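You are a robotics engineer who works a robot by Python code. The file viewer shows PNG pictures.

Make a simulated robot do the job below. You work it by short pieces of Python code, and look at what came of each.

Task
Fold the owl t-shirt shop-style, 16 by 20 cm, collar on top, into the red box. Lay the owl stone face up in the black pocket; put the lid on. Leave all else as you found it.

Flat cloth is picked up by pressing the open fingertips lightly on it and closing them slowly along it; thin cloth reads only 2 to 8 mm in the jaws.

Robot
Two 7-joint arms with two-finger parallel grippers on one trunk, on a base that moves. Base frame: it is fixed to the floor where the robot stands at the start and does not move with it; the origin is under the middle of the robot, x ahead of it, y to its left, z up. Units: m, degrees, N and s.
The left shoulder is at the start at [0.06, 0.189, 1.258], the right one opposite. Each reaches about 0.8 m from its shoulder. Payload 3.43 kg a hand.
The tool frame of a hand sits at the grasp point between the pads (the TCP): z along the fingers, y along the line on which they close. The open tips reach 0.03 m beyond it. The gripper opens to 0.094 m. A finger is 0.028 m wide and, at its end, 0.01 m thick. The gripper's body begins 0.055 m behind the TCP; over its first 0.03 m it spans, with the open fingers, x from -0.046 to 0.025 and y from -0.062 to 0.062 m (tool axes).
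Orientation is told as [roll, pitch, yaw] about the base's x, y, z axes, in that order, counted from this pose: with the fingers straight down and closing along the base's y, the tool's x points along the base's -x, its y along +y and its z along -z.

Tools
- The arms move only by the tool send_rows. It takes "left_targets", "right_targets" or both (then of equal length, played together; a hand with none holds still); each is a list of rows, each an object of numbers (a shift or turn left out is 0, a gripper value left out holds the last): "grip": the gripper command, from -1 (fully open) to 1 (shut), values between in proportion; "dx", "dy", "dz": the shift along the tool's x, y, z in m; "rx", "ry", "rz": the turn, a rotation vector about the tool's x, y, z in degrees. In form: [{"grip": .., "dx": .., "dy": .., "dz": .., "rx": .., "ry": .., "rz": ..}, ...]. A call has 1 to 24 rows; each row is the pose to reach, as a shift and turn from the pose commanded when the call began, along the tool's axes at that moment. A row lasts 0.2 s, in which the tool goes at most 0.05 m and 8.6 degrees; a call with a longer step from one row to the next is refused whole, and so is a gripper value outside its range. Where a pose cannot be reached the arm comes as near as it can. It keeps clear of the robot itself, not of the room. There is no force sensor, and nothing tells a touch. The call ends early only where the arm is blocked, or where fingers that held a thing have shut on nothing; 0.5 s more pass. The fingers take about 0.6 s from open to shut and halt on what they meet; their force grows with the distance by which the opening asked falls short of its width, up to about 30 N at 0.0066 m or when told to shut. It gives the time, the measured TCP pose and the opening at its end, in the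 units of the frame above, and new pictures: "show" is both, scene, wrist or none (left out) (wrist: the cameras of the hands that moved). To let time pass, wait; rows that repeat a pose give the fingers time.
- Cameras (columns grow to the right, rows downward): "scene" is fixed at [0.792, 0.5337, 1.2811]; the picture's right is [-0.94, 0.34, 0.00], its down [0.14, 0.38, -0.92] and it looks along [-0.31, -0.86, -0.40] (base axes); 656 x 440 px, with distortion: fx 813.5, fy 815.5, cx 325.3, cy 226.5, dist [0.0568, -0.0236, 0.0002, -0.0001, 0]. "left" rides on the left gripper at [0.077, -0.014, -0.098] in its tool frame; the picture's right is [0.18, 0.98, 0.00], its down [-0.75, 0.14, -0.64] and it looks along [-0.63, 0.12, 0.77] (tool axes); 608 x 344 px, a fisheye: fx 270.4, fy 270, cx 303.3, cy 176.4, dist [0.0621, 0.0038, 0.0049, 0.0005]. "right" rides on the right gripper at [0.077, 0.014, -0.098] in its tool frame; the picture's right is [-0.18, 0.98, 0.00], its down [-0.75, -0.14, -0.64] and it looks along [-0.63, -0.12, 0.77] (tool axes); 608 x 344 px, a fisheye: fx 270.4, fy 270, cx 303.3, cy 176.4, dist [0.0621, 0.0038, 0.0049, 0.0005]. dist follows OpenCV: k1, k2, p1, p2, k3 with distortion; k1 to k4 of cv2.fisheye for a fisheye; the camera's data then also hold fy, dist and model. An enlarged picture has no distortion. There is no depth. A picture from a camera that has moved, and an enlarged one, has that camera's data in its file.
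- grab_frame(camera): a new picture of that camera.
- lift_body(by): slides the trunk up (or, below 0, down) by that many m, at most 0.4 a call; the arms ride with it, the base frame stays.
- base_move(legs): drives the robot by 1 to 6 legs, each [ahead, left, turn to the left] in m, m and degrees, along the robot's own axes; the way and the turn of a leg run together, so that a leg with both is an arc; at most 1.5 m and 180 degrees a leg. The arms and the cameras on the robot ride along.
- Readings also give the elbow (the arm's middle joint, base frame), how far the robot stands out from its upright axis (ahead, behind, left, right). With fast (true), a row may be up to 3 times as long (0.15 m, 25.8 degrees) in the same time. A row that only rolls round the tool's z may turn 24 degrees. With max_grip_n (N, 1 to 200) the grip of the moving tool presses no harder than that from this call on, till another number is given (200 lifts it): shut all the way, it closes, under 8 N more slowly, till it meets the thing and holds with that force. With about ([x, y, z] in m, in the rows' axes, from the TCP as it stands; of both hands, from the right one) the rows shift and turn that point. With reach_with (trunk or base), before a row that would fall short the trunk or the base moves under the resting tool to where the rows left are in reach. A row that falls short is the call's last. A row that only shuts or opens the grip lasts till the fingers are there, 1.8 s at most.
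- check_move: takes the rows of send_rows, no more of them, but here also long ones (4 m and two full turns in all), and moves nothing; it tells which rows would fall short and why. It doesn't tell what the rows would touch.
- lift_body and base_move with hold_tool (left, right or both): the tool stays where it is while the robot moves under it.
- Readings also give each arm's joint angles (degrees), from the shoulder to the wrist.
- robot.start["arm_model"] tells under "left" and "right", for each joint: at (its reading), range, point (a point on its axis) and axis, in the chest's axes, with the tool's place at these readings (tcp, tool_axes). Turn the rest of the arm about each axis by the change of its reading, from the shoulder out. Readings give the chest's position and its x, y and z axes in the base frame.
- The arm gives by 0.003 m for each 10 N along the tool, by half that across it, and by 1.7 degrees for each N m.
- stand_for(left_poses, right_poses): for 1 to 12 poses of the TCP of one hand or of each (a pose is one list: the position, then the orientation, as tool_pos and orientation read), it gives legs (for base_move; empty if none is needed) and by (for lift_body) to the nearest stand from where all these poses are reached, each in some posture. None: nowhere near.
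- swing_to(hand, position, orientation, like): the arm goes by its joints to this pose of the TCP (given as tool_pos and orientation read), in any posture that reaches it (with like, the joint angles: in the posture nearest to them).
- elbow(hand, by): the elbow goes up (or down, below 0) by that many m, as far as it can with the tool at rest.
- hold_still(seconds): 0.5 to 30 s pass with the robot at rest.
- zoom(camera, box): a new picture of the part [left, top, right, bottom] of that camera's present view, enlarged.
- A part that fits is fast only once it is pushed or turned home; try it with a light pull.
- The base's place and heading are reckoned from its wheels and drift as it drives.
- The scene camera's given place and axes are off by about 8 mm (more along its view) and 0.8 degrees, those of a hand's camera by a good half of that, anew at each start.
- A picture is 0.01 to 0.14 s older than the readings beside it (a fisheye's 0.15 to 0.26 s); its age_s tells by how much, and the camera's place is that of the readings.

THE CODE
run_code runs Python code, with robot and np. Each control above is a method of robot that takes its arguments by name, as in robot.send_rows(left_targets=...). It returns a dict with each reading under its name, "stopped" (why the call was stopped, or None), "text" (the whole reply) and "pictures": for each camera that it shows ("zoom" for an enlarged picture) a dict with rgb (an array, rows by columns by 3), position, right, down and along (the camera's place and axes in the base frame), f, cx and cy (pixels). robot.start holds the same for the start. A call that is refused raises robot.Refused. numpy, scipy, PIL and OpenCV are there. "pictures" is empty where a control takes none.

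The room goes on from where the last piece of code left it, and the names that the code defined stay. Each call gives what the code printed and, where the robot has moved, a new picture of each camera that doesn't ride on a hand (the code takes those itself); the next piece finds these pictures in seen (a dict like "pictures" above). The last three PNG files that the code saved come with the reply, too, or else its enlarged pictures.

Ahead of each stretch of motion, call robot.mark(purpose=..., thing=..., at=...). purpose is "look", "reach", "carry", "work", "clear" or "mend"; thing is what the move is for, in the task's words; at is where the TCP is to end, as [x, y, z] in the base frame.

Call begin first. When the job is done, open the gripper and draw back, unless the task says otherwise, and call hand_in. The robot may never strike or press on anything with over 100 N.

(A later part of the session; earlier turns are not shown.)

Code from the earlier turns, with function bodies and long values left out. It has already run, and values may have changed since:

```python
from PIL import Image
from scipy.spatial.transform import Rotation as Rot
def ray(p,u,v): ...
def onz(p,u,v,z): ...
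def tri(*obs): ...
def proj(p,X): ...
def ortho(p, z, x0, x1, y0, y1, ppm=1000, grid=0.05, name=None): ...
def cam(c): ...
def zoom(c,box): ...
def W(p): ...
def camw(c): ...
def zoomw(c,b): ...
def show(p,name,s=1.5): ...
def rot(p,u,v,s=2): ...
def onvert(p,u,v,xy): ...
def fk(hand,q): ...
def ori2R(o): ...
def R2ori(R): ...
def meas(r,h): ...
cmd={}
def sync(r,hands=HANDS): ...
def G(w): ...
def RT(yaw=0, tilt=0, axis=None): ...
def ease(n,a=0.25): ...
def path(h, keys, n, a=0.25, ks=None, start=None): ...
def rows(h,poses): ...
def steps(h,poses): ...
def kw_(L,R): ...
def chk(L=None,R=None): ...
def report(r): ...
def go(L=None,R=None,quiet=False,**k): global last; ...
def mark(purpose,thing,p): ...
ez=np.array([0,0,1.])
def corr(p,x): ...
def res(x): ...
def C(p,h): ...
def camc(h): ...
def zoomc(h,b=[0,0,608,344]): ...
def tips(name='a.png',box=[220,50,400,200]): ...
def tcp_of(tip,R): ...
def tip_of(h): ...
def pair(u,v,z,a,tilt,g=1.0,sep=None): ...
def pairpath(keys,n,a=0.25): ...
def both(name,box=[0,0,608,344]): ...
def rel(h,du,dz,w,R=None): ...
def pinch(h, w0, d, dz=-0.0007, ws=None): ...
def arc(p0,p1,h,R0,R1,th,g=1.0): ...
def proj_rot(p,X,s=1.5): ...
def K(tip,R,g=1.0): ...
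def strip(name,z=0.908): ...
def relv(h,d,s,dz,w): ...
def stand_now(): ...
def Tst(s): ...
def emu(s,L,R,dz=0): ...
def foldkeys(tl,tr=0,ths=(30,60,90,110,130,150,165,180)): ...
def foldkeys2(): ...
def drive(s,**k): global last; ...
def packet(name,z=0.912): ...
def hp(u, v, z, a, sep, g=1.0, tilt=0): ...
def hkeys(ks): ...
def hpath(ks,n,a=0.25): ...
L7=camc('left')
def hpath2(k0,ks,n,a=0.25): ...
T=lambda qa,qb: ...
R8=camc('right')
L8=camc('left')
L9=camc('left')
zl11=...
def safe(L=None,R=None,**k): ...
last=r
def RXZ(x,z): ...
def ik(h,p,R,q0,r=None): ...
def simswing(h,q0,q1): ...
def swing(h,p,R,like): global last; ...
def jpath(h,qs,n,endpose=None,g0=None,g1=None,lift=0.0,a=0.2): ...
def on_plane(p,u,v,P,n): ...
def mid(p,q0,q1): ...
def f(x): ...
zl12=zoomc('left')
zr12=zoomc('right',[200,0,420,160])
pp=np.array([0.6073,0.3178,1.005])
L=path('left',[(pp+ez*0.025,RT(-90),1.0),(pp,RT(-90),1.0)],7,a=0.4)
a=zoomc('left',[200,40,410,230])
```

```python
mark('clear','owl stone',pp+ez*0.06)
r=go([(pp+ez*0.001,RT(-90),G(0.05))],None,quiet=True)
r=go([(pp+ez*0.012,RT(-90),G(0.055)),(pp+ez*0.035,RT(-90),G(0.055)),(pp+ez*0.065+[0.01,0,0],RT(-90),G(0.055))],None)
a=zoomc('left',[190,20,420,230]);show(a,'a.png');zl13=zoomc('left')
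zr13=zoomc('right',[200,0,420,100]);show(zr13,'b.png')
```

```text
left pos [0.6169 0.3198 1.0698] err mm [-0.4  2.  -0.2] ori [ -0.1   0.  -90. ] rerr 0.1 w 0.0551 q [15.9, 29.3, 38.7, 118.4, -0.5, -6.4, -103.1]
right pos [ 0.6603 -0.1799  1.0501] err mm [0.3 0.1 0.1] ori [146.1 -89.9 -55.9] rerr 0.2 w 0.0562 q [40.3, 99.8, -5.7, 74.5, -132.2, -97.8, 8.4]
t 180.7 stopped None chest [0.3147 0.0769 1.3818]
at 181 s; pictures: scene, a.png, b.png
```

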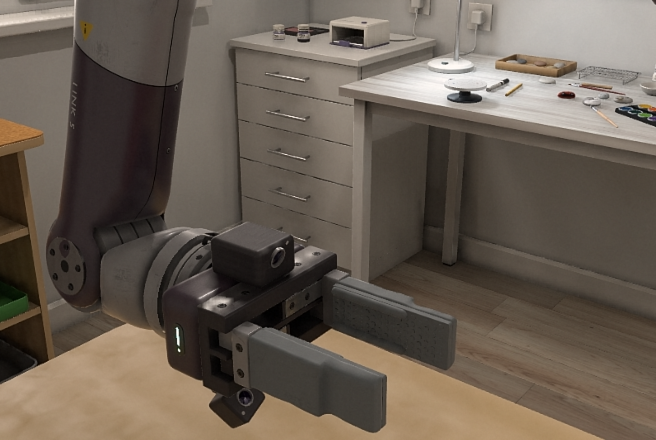

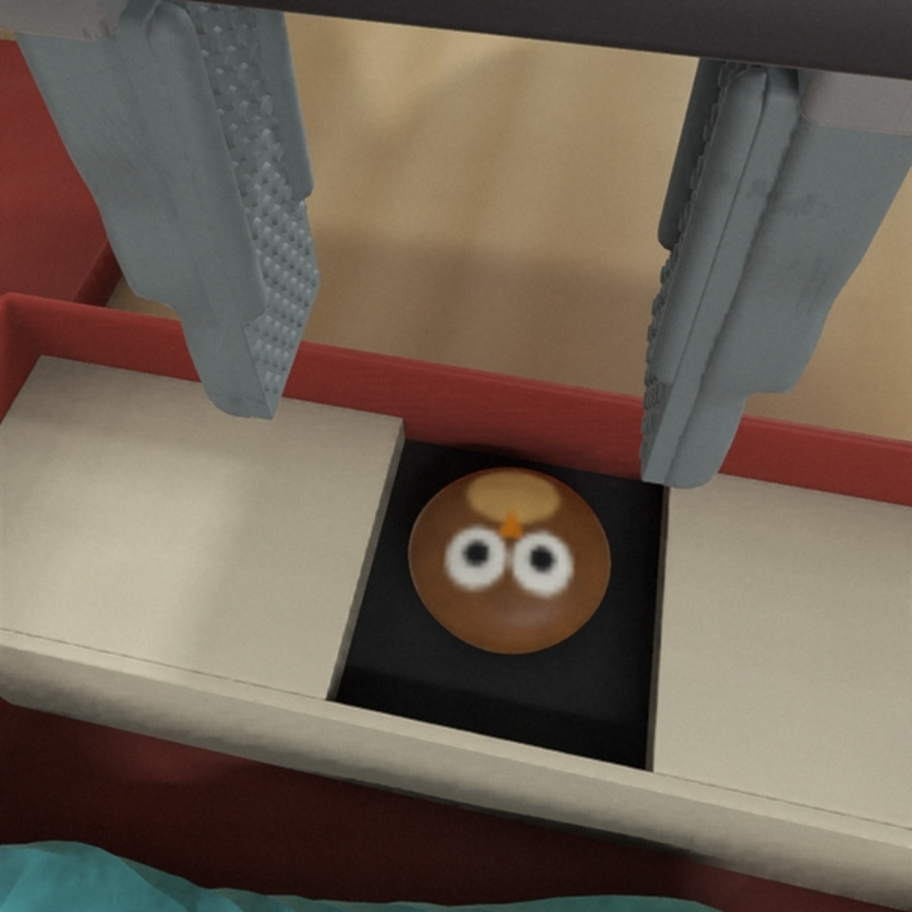

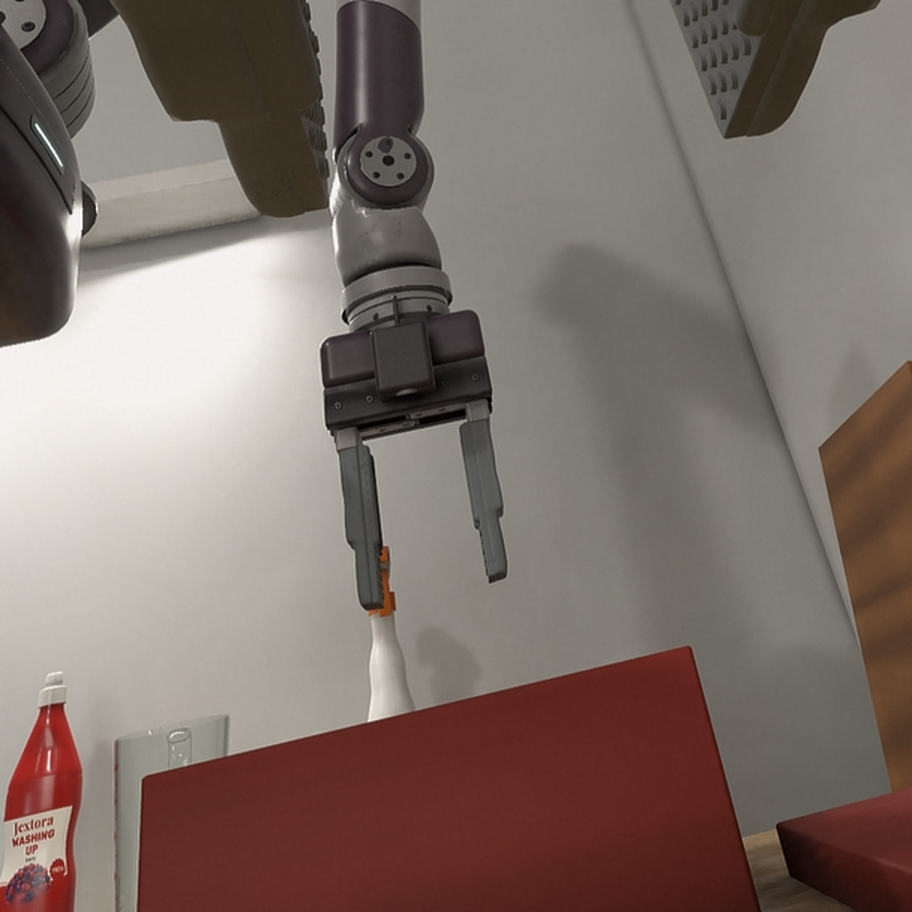

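```python
kn=np.array([0.9124,0.242,1.0]);g5=G(0.05)
L=path('left',[(np.array([0.80,0.27,1.06]),RT(-90),g5),(kn,RT(-90),g5)],12)
chk(L+[(kn-ez*0.05,RT(-90),g5),(kn+[-0.01,0,0.03],RT(-90),g5),(np.array([0.86,0.26,1.075]),RT(-85),g5),(np.array([0.78,0.31,1.08]),RT(-55),g5),(np.array([0.68,0.38,1.08]),RT(-20),g5),(np.array([0.606,0.4235,1.07]),RT(0),g5),(np.array([0.606,0.4235,1.03]),RT(0),g5)],None)
zl13b=zoomc('left',[0,0,608,120])
mark('reach','lid',kn)
r=safe(L,None)
a=zoomc('left',[230,40,380,190]);show(a,'a.png');zl14=zoomc('left');show(zl14,'b.png')
ortho(zl14,0.917,0.74,1.08,0.08,0.42,ppm=2600,grid=0.02,name='c.png');
```

```text
steps [(np.float64(0.1221), np.float64(35.0))]
every row is in reach
left pos [0.9121 0.2428 0.9998] err mm [-0.3  0.8 -0.2] ori [ -0.1   0.1 -90. ] rerr 0.1 w 0.0491 q [0.1, 81.4, 6.8, 47.7, -0.1, 44.1, -87.8]
right pos [ 0.6599 -0.1803  1.0501] err mm [-0.1 -0.3  0.1] ori [157.7 -89.9 -67.5] rerr 0.2 w 0.0562 q [40.5, 99.6, -5.6, 74.8, -132.3, -97.6, 8.2]
t 183.6 stopped None chest [0.3157 0.0763 1.382 ]
at 184 s; pictures: scene, a.png, b.png, c.png
```

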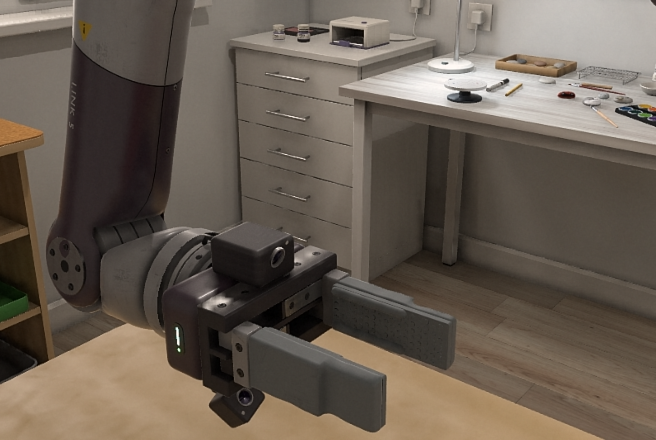

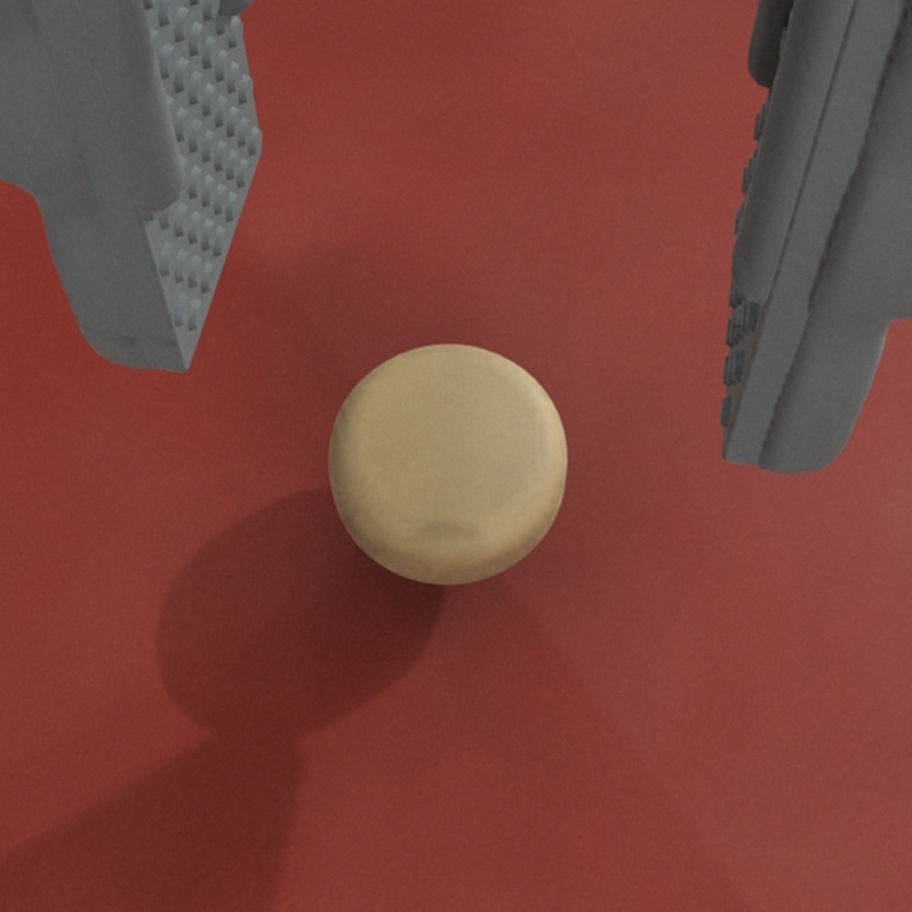

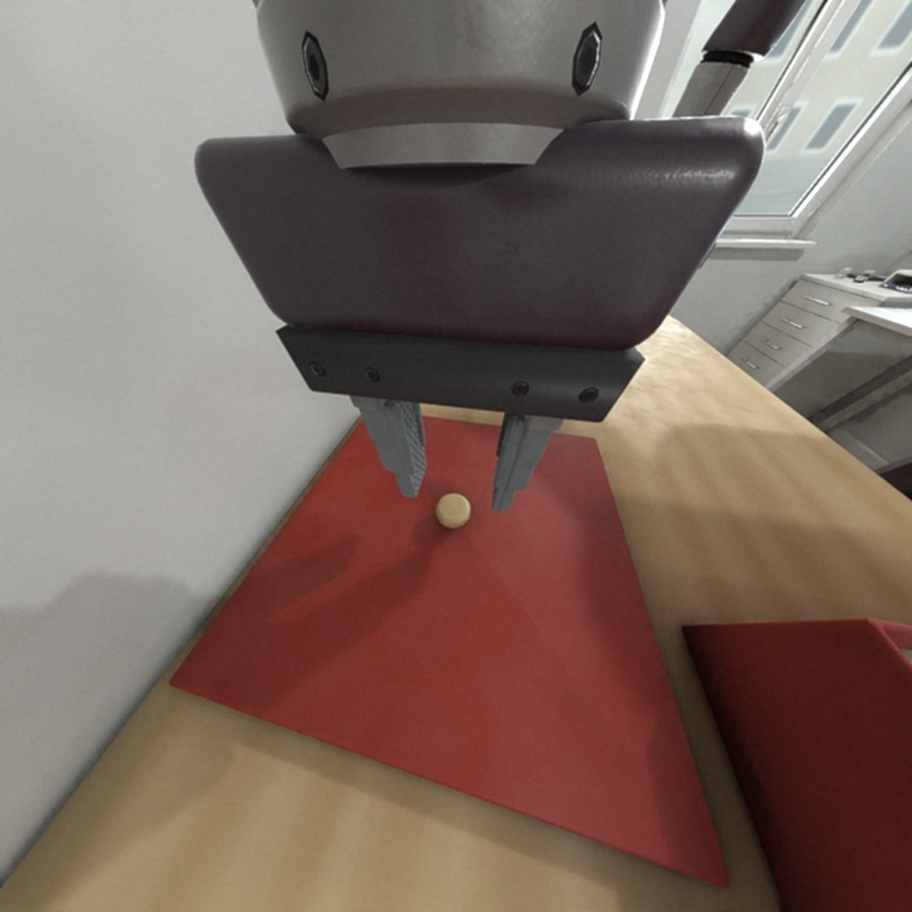

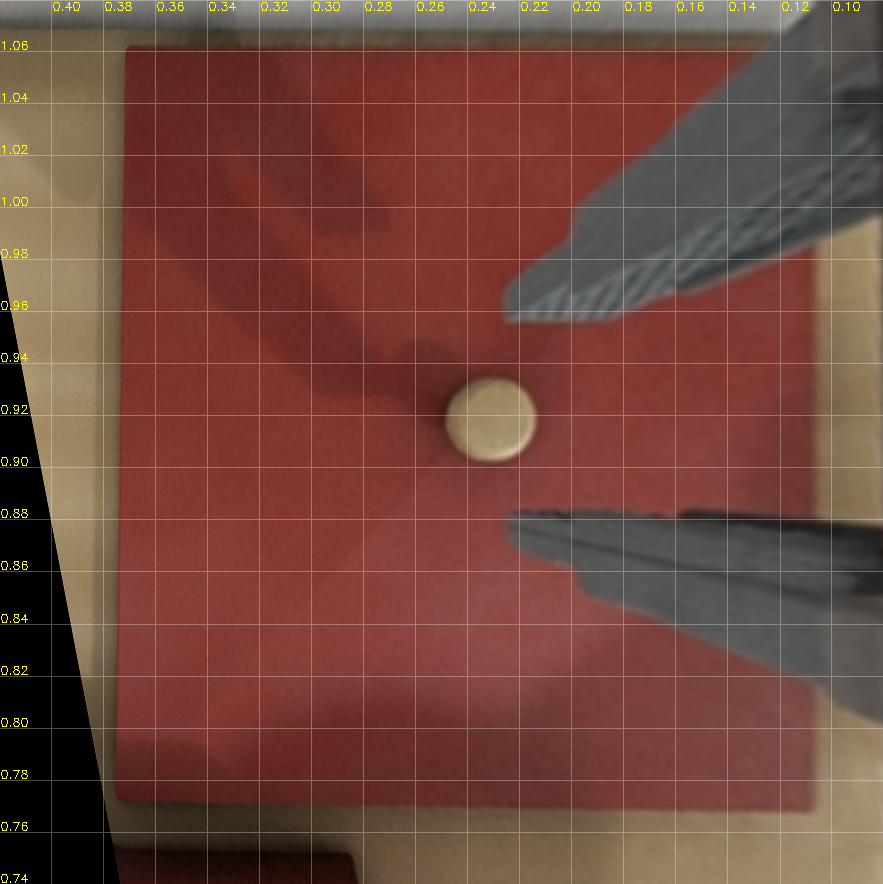

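```python
print('knob',tri(rot(a,448,464,1.5),rot(zl12,264,438,1.5),rot(zl11,381,556,1.5)))
print('FL',tri(rot(zl14,170,683,1.5),rot(zl11,205,716,1.5),rot(zl12,94,510,1.5)))
print('NL',tri(rot(zl14,729,886,1.5),rot(zl11,526,741,1.5)))
print('box FR',onz(*rot(zl14,868,619,1.5),0.9937),onz(*rot(zl14,682,626,1.5),0.9))
zk=zoomc('right',[60,0,300,120]);show(zk,'a.png')
```

```text
knob (array([0.9158, 0.2414, 0.9348]), [0.0015, 0.0011, 0.0019])
FL (array([1.0667, 0.3747, 0.9082]), [0.0018, 0.0021, 0.0007])
NL (array([0.7657, 0.3782, 0.9069]), [0.0002, 0.0002])
box FR [0.7394 0.2822 0.9937] [0.7368 0.2817 0.9   ]
at 184 s; pictures: a.png
```

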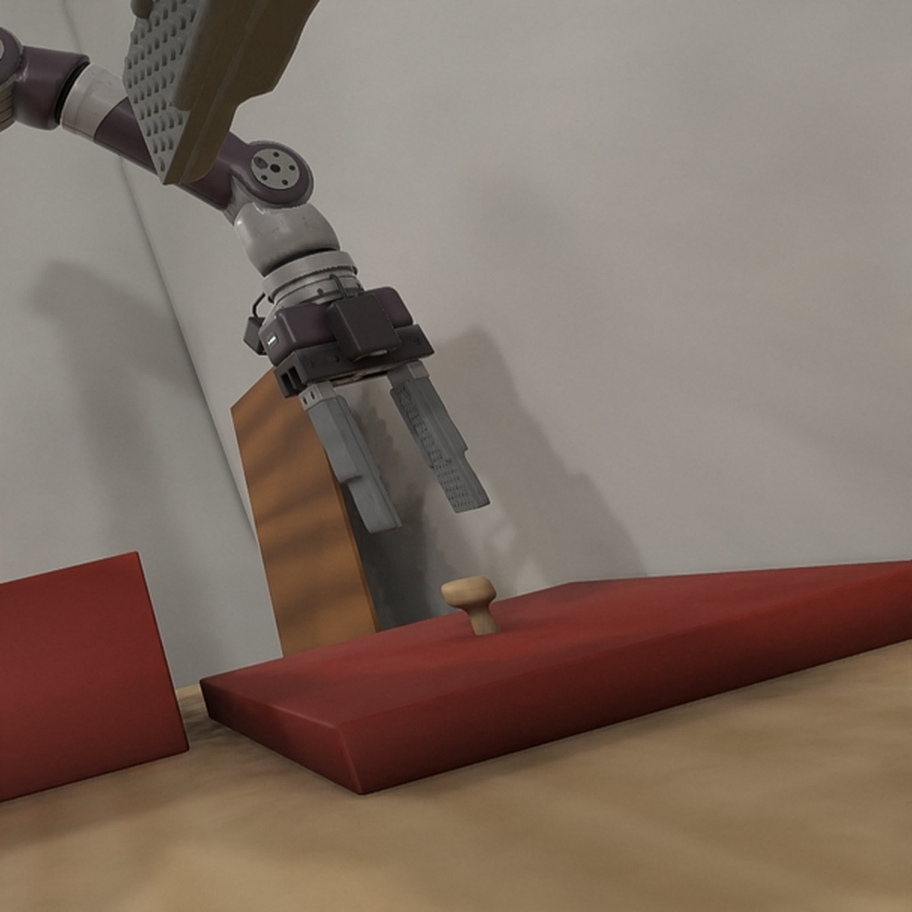

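```python
for n,q in [('tips',(433,519)),('top',(466,582)),('capmid',(469,593)),('capbot',(474,607)),('base',(485,633))]:
    print(n,onvert(*rot(zk,*q,1.5),[0.914,0.242]))
print('lid corner',onvert(*rot(zk,338,727,1.5),[0.77,0.107]),onvert(*rot(zk,361,794,1.5),[0.77,0.107]))
print('box corner',onvert(*rot(zk,137,551,1.5),[0.737,0.283]),onvert(*rot(zk,189,750,1.5),[0.737,0.283]))
```

```text
tips [0.9206 0.2385 0.9691]
top [0.9214 0.238  0.9375]
capmid [0.9203 0.2386 0.9325]
capbot [0.9194 0.2391 0.9262]
base [0.9186 0.2395 0.9146]
lid corner [0.7714 0.1065 0.9153] [0.7709 0.1067 0.8968]
box corner [0.7416 0.2822 0.9883] [0.7417 0.2822 0.8945]
at 184 s; pictures: none, as the robot has not moved
```

```python
kn=np.array([0.9153,0.240,0.9495])
L=path('left',[(kn+ez*0.02,RT(-90),G(0.046)),(kn,RT(-90),G(0.044))],6,a=0.4)
mark('reach','lid',kn)
r=safe(L,None)
a=zoomc('left',[230,60,380,210])
r=go([(kn,RT(-90),1.0)],None,max_grip_n=25)
b=zoomc('left',[230,60,380,210]);Image.fromarray(np.hstack([a['rgb'][::-1,::-1],b['rgb'][::-1,::-1]])).save('a.png')
zl15=zoomc('left');zk=zoomc('right',[60,0,300,120]);show(zk,'b.png')
```

```text
left pos [0.9151 0.2415 0.9492] err mm [-0.2  1.5 -0.3] ori [ -0.1   0.2 -90. ] rerr 0.2 w 0.0452 q [-0.1, 95.2, 2.0, 35.3, -0.1, 47.4, -87.6]
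right pos [ 0.6599 -0.1803  1.05  ] err mm [-0.1 -0.3  0. ] ori [159.6 -89.9 -69.4] rerr 0.2 w 0.0562 q [40.4, 99.6, -5.6, 74.7, -132.3, -97.7, 8.2]
t 185.8 stopped None chest [0.3156 0.0763 1.382 ]
left pos [0.9146 0.2416 0.9495] err mm [-0.7  1.6  0. ] ori [  0.   0. -90.] rerr 0.0 w 0.0268 q [0.0, 94.6, 2.5, 36.1, 0.0, 46.7, -87.8]
right pos [ 0.6599 -0.1804  1.0503] err mm [-0.1 -0.4  0.3] ori [160.6 -89.9 -70.5] rerr 0.1 w 0.0562 q [40.4, 99.6, -5.6, 74.7, -132.3, -97.7, 8.2]
t 186.7 stopped None chest [0.3157 0.0762 1.382 ]
at 187 s; pictures: scene, a.png, b.png
```

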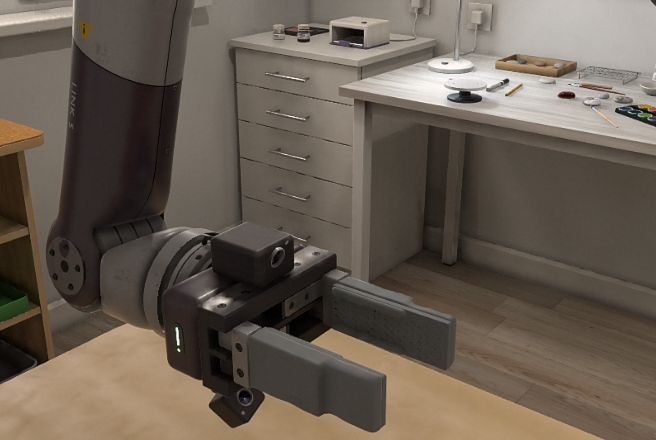

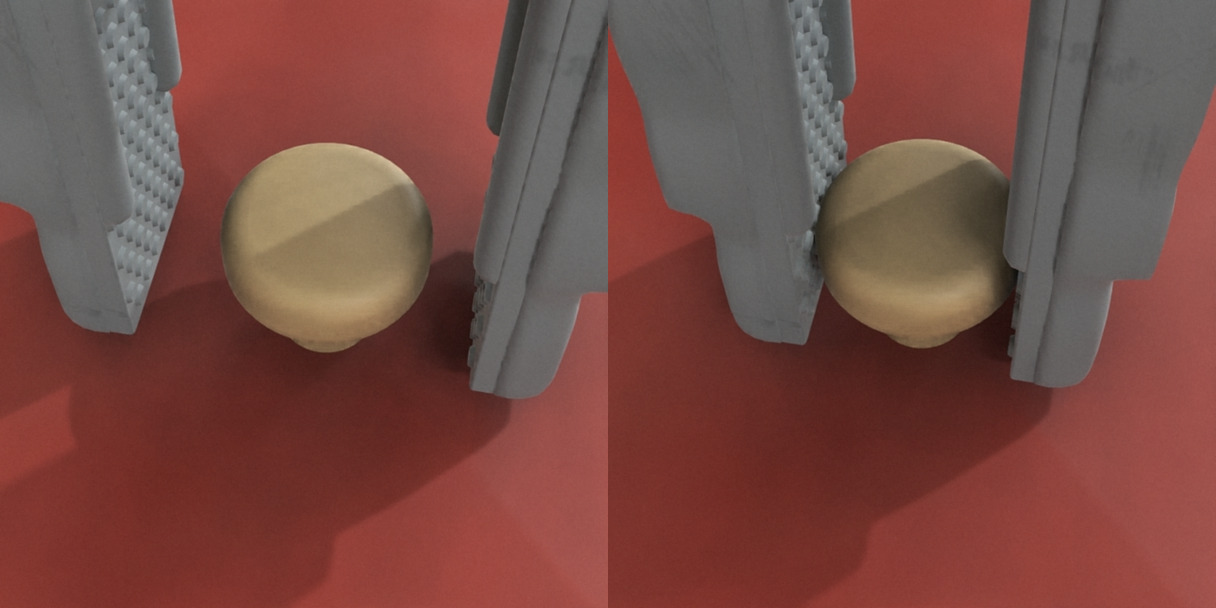

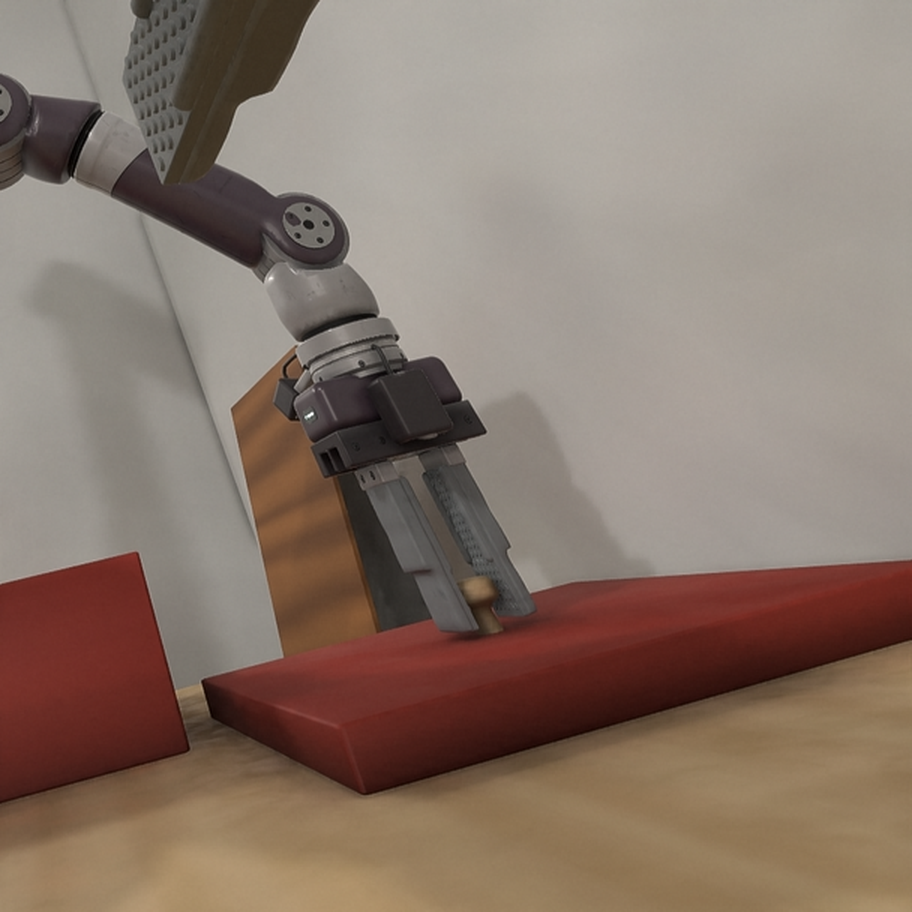

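```python
bc=np.array([0.6063,0.422,1.058])
keys=[(np.array([0.908,0.241,1.02]),RT(-90),1.0),(np.array([0.875,0.252,1.074]),RT(-87),1.0),(np.array([0.79,0.305,1.08]),RT(-60),1.0),(np.array([0.69,0.375,1.078]),RT(-25),1.0),(bc+[0.008,-0.005,0.012],RT(-1.5),1.0),(bc,RT(0.4),1.0)]
L=path('left',keys,24);print(steps('left',L))
mark('carry','lid',[0.606,0.423,1.03])
r=safe(L,None)
zl16=zoomc('left');show(zl16,'a.png')
zk=zoomc('right',[215,0,405,90]);show(zk,'b.png')
ortho(zl16,last['left_tool_pos'][2]-0.0342,0.44,0.78,0.25,0.59,ppm=2600,grid=0.02,name='c.png');
```

```text
(np.float64(0.035), np.float64(5.66))
left pos [0.6059 0.4241 1.0577] err mm [-0.4  2.1 -0.3] ori [ 0.1 -0.1  0.5] rerr 0.2 w 0.0268 q [37.8, 29.9, 42.7, 107.5, 0.9, -0.3, -35.9]
right pos [ 0.6597 -0.1793  1.0504] err mm [-0.3  0.7  0.4] ori [144.9 -89.9 -54.7] rerr 0.2 w 0.0562 q [40.4, 98.9, -4.0, 73.6, -132.2, -97.8, 8.4]
t 192.7 stopped None chest [0.3142 0.0773 1.3816]
at 193 s; pictures: scene, a.png, b.png, c.png
```

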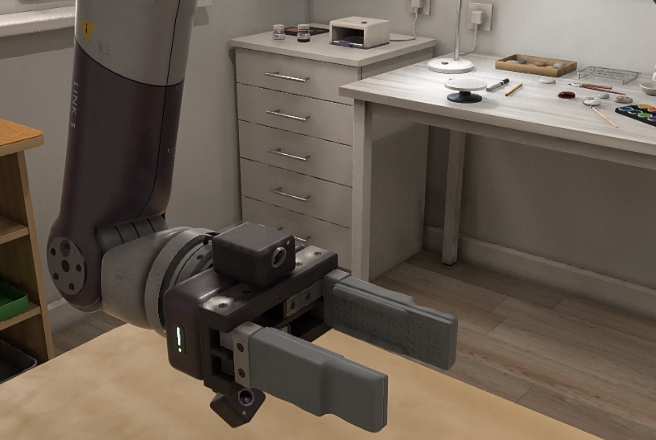

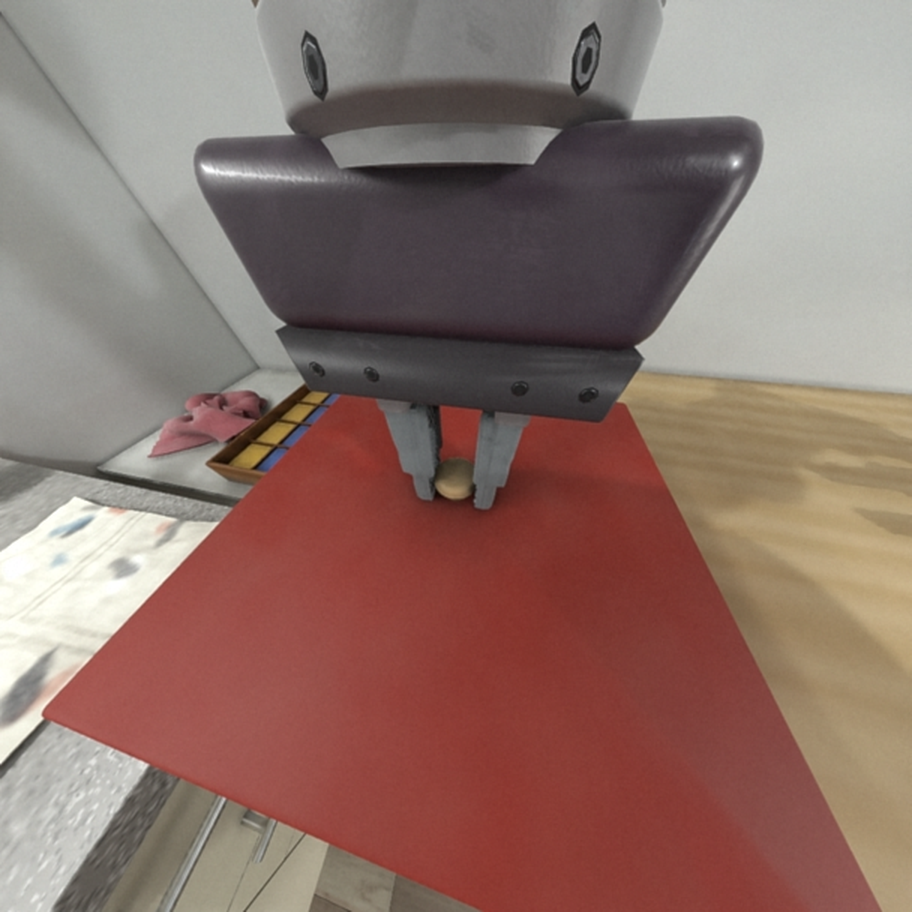

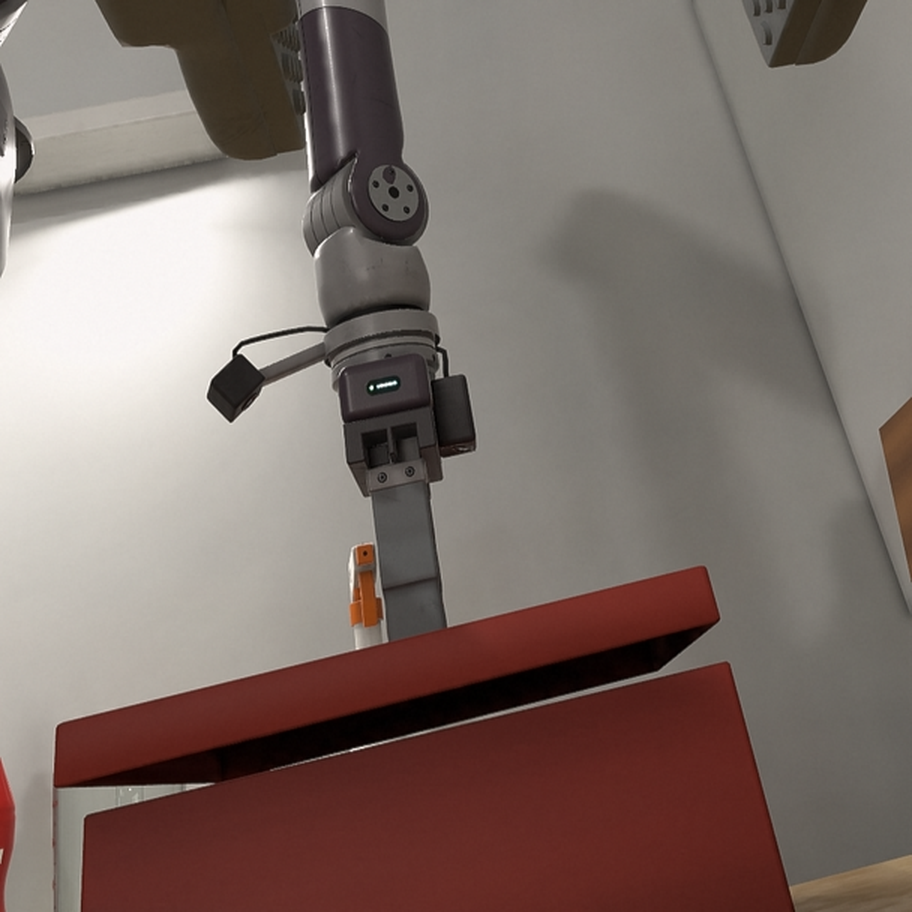

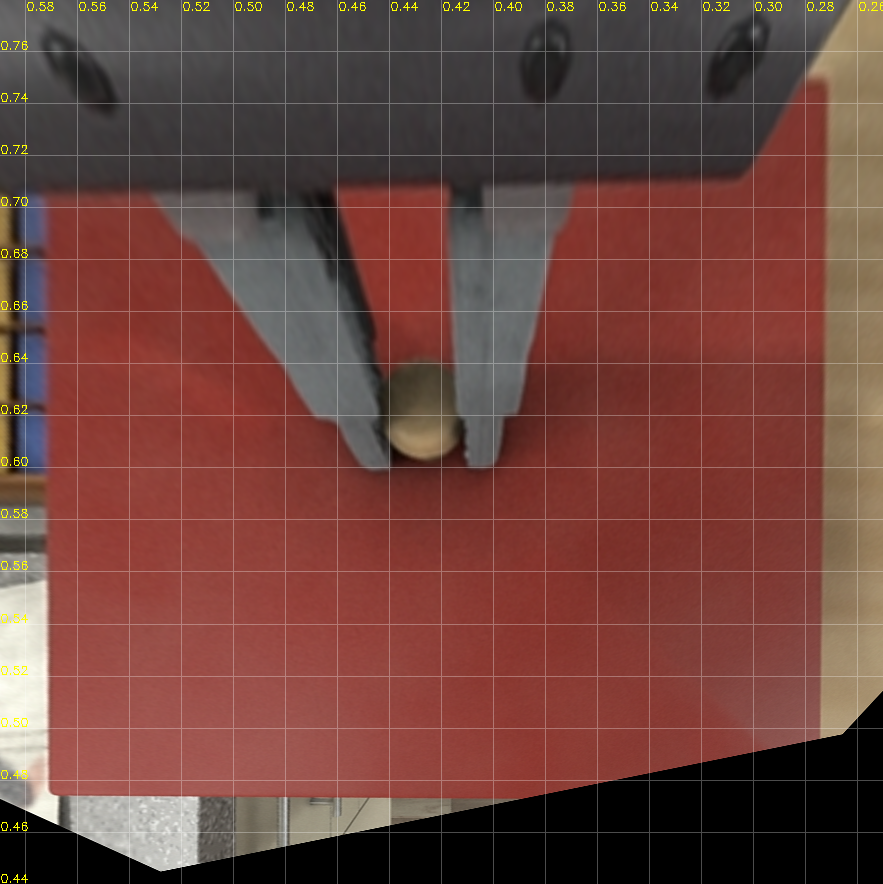

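```python
print(cmd)
zk=zoomc('right',[215,0,405,90])
show(zk,'zk.png',1.5)
print({k:v for k,v in zk.items() if k!='rgb'}, zk['rgb'].shape)
```

```text
{'left': {'p': array([0.6063, 0.422 , 1.058 ]), 'R': array([[-1.   , -0.007,  0.   ],
       [-0.007,  1.   ,  0.   ],
       [-0.   ,  0.   , -1.   ]]), 'g': 1.0}, 'right': {'p': array([ 0.66, -0.18,  1.05]), 'R': array([[ 0., -1.,  0.],
       [ 0.,  0.,  1.],
       [-1.,  0.,  0.]]), 'g': -0.1914893617021276}}
{'position': array([ 0.6422, -0.2756,  0.9757]), 'right': array([-0.9833, -0.0026,  0.1819]), 'down': array([ 0.1417, -0.637 ,  0.7577]), 'along': array([0.114 , 0.7708, 0.6267]), 'f': 735.2, 'cx': 280.6, 'cy': 709.1, 'age_s': 0.172} (608, 608, 3)
at 193 s; pictures: zk.png
```

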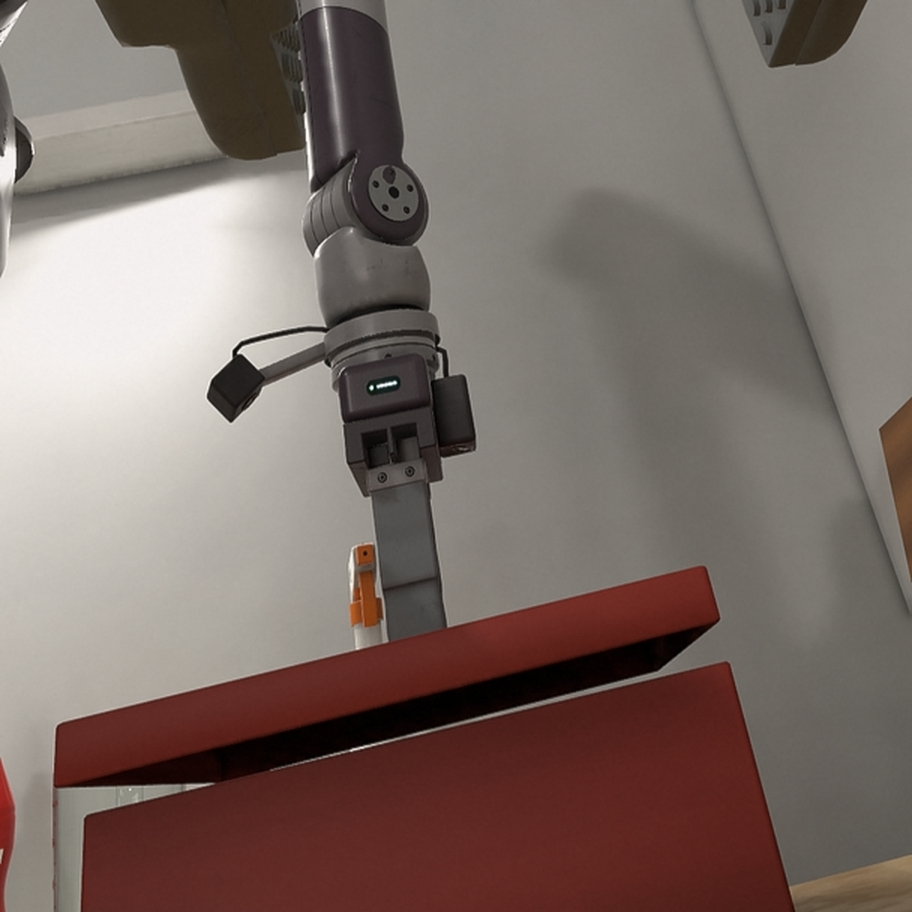

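```python
n=np.array([0,1.,0])
for v0 in (0.272,0.276,0.280):
    print(v0,'lid',[on_plane(*rot(zk,x,y,1.5),np.array([0,v0,0]),n) for x,y in [(54,787),(719,620),(57,724),(706,567)]])
for v0 in (0.278,0.283,0.288):
    print(v0,'box',[on_plane(*rot(zk,x,y,1.5),np.array([0,v0,0]),n) for x,y in [(86,815),(729,661)]])
for v0 in (0.56,0.571,0.58):
    print(v0,'lidfar',[on_plane(*rot(zk,x,y,1.5),np.array([0,v0,0]),n) for x,y in [(217,782),(660,670)]])
s0=W(robot.grab_frame(camera='scene')['pictures']['scene']) if False else None
sc=zoomw('scene',[0,0,656,440]);Image.fromarray(sc['rgb']).save('sc.png')
print(sc['position'],proj(sc,np.array([[0.606,0.42,1.0],[0.474,0.28,0.99],[0.74,0.28,0.99],[0.474,0.57,0.99],[0.74,0.57,0.99]])))
lc=zoomc('left');show(lc,'lc.png',1.5)
```

```text
0.272 lid [array([0.4772, 0.272 , 0.9977]), array([0.7406, 0.272 , 1.0017]), array([0.4771, 0.272 , 1.0167]), array([0.7409, 0.272 , 1.0202])]
0.276 lid [array([0.476 , 0.276 , 0.9979]), array([0.7413, 0.276 , 1.0019]), array([0.4759, 0.276 , 1.017 ]), array([0.7417, 0.276 , 1.0205])]
0.28 lid [array([0.4748, 0.28  , 0.9981]), array([0.742 , 0.28  , 1.0021]), array([0.4747, 0.28  , 1.0173]), array([0.7424, 0.28  , 1.0208])]
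0.278 box [array([0.4878, 0.278 , 0.9875]), array([0.7414, 0.278 , 0.9882])]
0.283 box [array([0.4864, 0.283 , 0.9876]), array([0.7423, 0.283 , 0.9883])]
0.288 box [array([0.485 , 0.288 , 0.9877]), array([0.7432, 0.288 , 0.9884])]
0.56 lidfar [array([0.4831, 0.56  , 0.9944]), array([0.7494, 0.56  , 0.998 ])]
0.571 lidfar [array([0.481 , 0.571 , 0.9947]), array([0.7508, 0.571 , 0.9983])]
0.58 lidfar [array([0.4792, 0.58  , 0.9949]), array([0.7519, 0.58  , 0.9985])]
[0.9546 0.0296 1.2811] [[  3246.3287   1585.8207]
 [  1568.8904    671.4357]
 [  2371.0714   1842.8817]
 [  3975.1395   1476.4773]
 [-14752.1758  -8712.36  ]]
at 193 s; pictures: sc.png, lc.png
```

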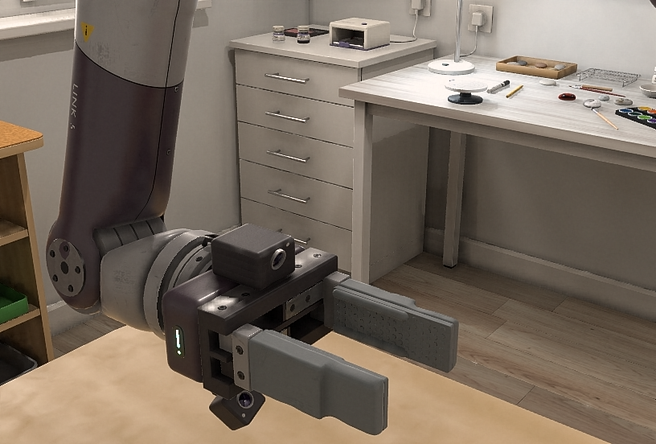

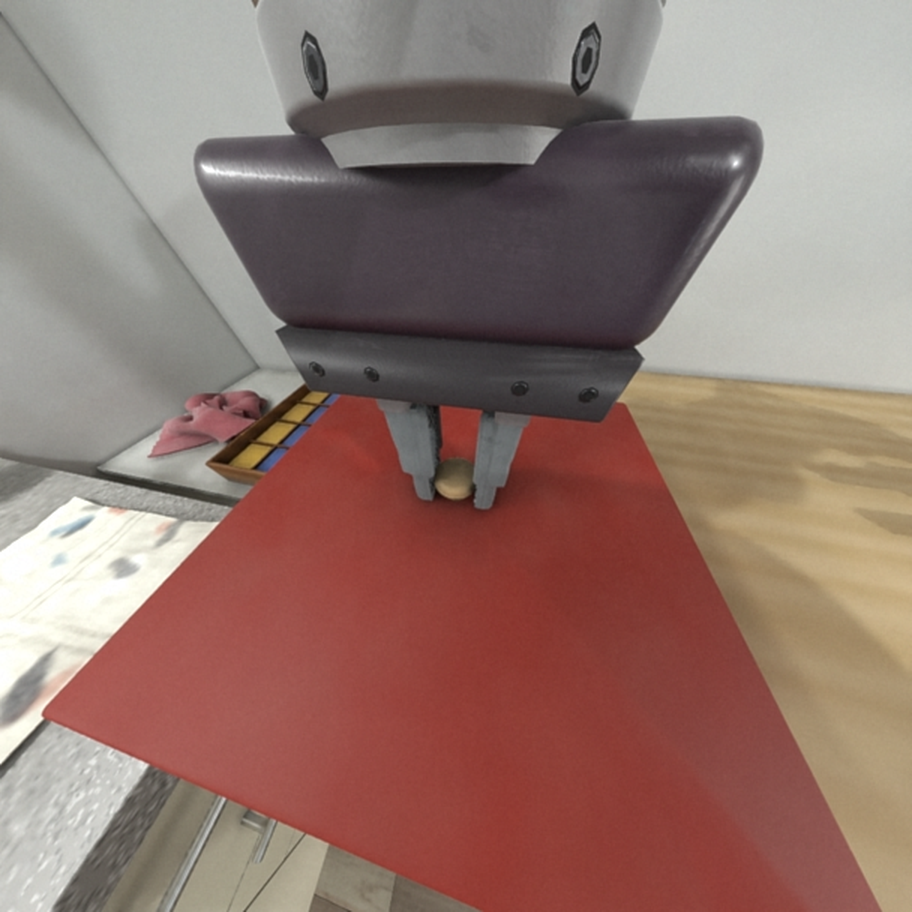

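```python
ims=[]
for p in (zl13b,L8,R8,L7):
    ims.append(ortho(p,0.993,0.44,0.78,0.24,0.61,1500,0.05))
Image.fromarray(np.vstack([np.hstack(ims[:2]),np.hstack(ims[2:])])).save('o.png')
show(zl13b,'a.png',1.5)
```

```text
at 193 s; pictures: o.png, a.png
```

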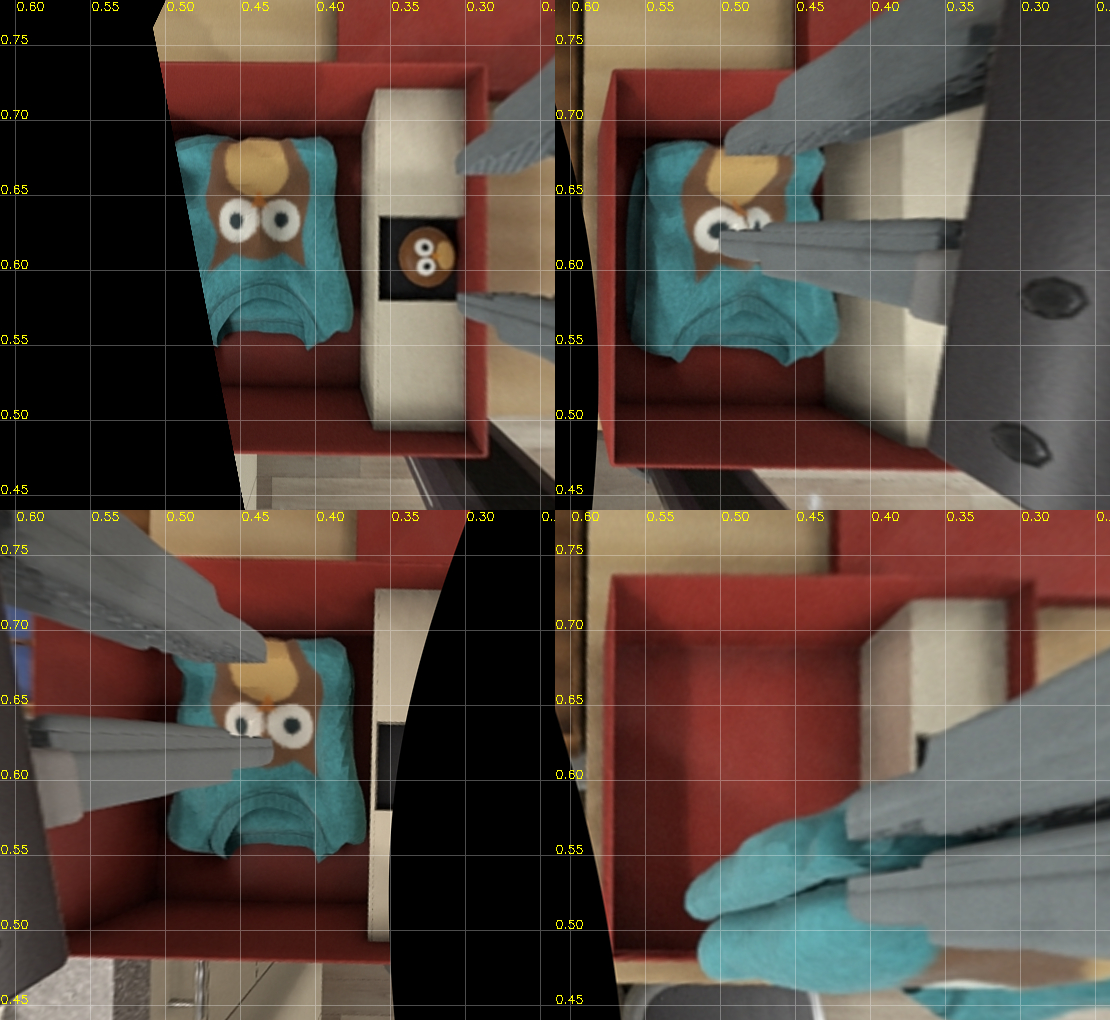

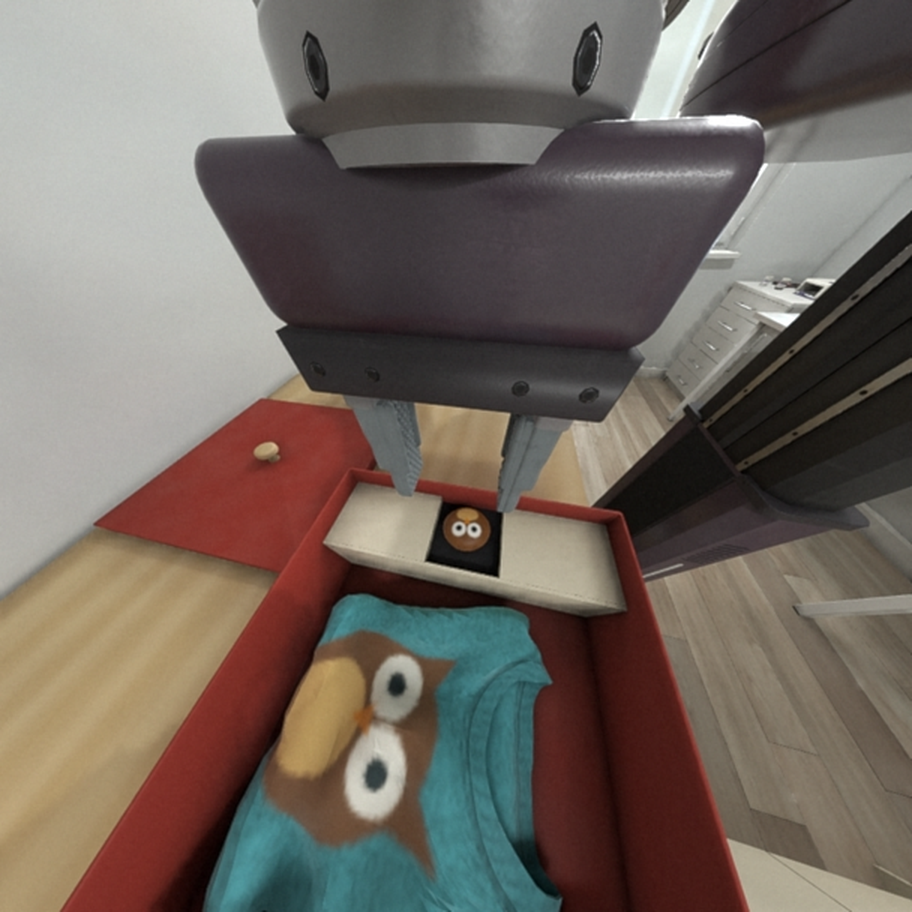

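```python
r_=camc('right')
P=np.array([[0.481,0.28,0.995],[0.742,0.28,0.997],[0.483,0.57,0.995],[0.75,0.57,0.997]])
uv=proj(r_,P);print(uv)
def zat(h,X,half):
    c=camc(h);u,v=proj(c,np.array([X]))[0]
    return zoomc(h,[float(max(0,u-half)),float(max(0,v-half)),float(min(608,u+half)),float(min(344,max(v+half,2*half)))])
k1=zoomc('right',[int(uv[0,0])-45,0,int(uv[0,0])+15,45]);k2=zoomc('right',[int(uv[1,0])-15,0,int(uv[1,0])+45,45])
show(k1,'a.png',1.5);show(k2,'b.png',1.5)
report(last)
Rr=cmd['right']['R']
for tgt,yw in (((0.44,-0.08,1.06),-15),((0.46,-0.10,1.06),-20),((0.44,-0.12,1.06),0)):
    Pth=path('right',[(np.array(tgt),Rot.from_euler('z',yw,degrees=True).as_matrix()@Rr,cmd['right']['g'])],9)
    print(tgt,yw);chk(None,Pth)
```

```text
[[389.0095 -16.629 ]
 [252.8885   6.2352]
 [359.3328 -17.3424]
 [266.7609  -0.9547]]
left pos [0.6059 0.4241 1.0577] err mm [-0.4  2.1 -0.3] ori [ 0.1 -0.1  0.5] rerr 0.2 w 0.0268 q [37.8, 29.9, 42.7, 107.5, 0.9, -0.3, -35.9]
right pos [ 0.6597 -0.1793  1.0504] err mm [-0.3  0.7  0.4] ori [144.9 -89.9 -54.7] rerr 0.2 w 0.0562 q [40.4, 98.9, -4.0, 73.6, -132.2, -97.8, 8.4]
t 192.7 stopped None chest [0.3142 0.0773 1.3816]
(0.44, -0.08, 1.06) -15
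steps [(np.float64(0.0328), np.float64(2.03))]
every row is in reach
(0.46, -0.1, 1.06) -20
steps [(np.float64(0.0292), np.float64(2.71))]
every row is in reach
(0.44, -0.12, 1.06) 0
steps [(np.float64(0.031), np.float64(0.0))]
every row is in reach
at 193 s; pictures: scene, a.png, b.png
```

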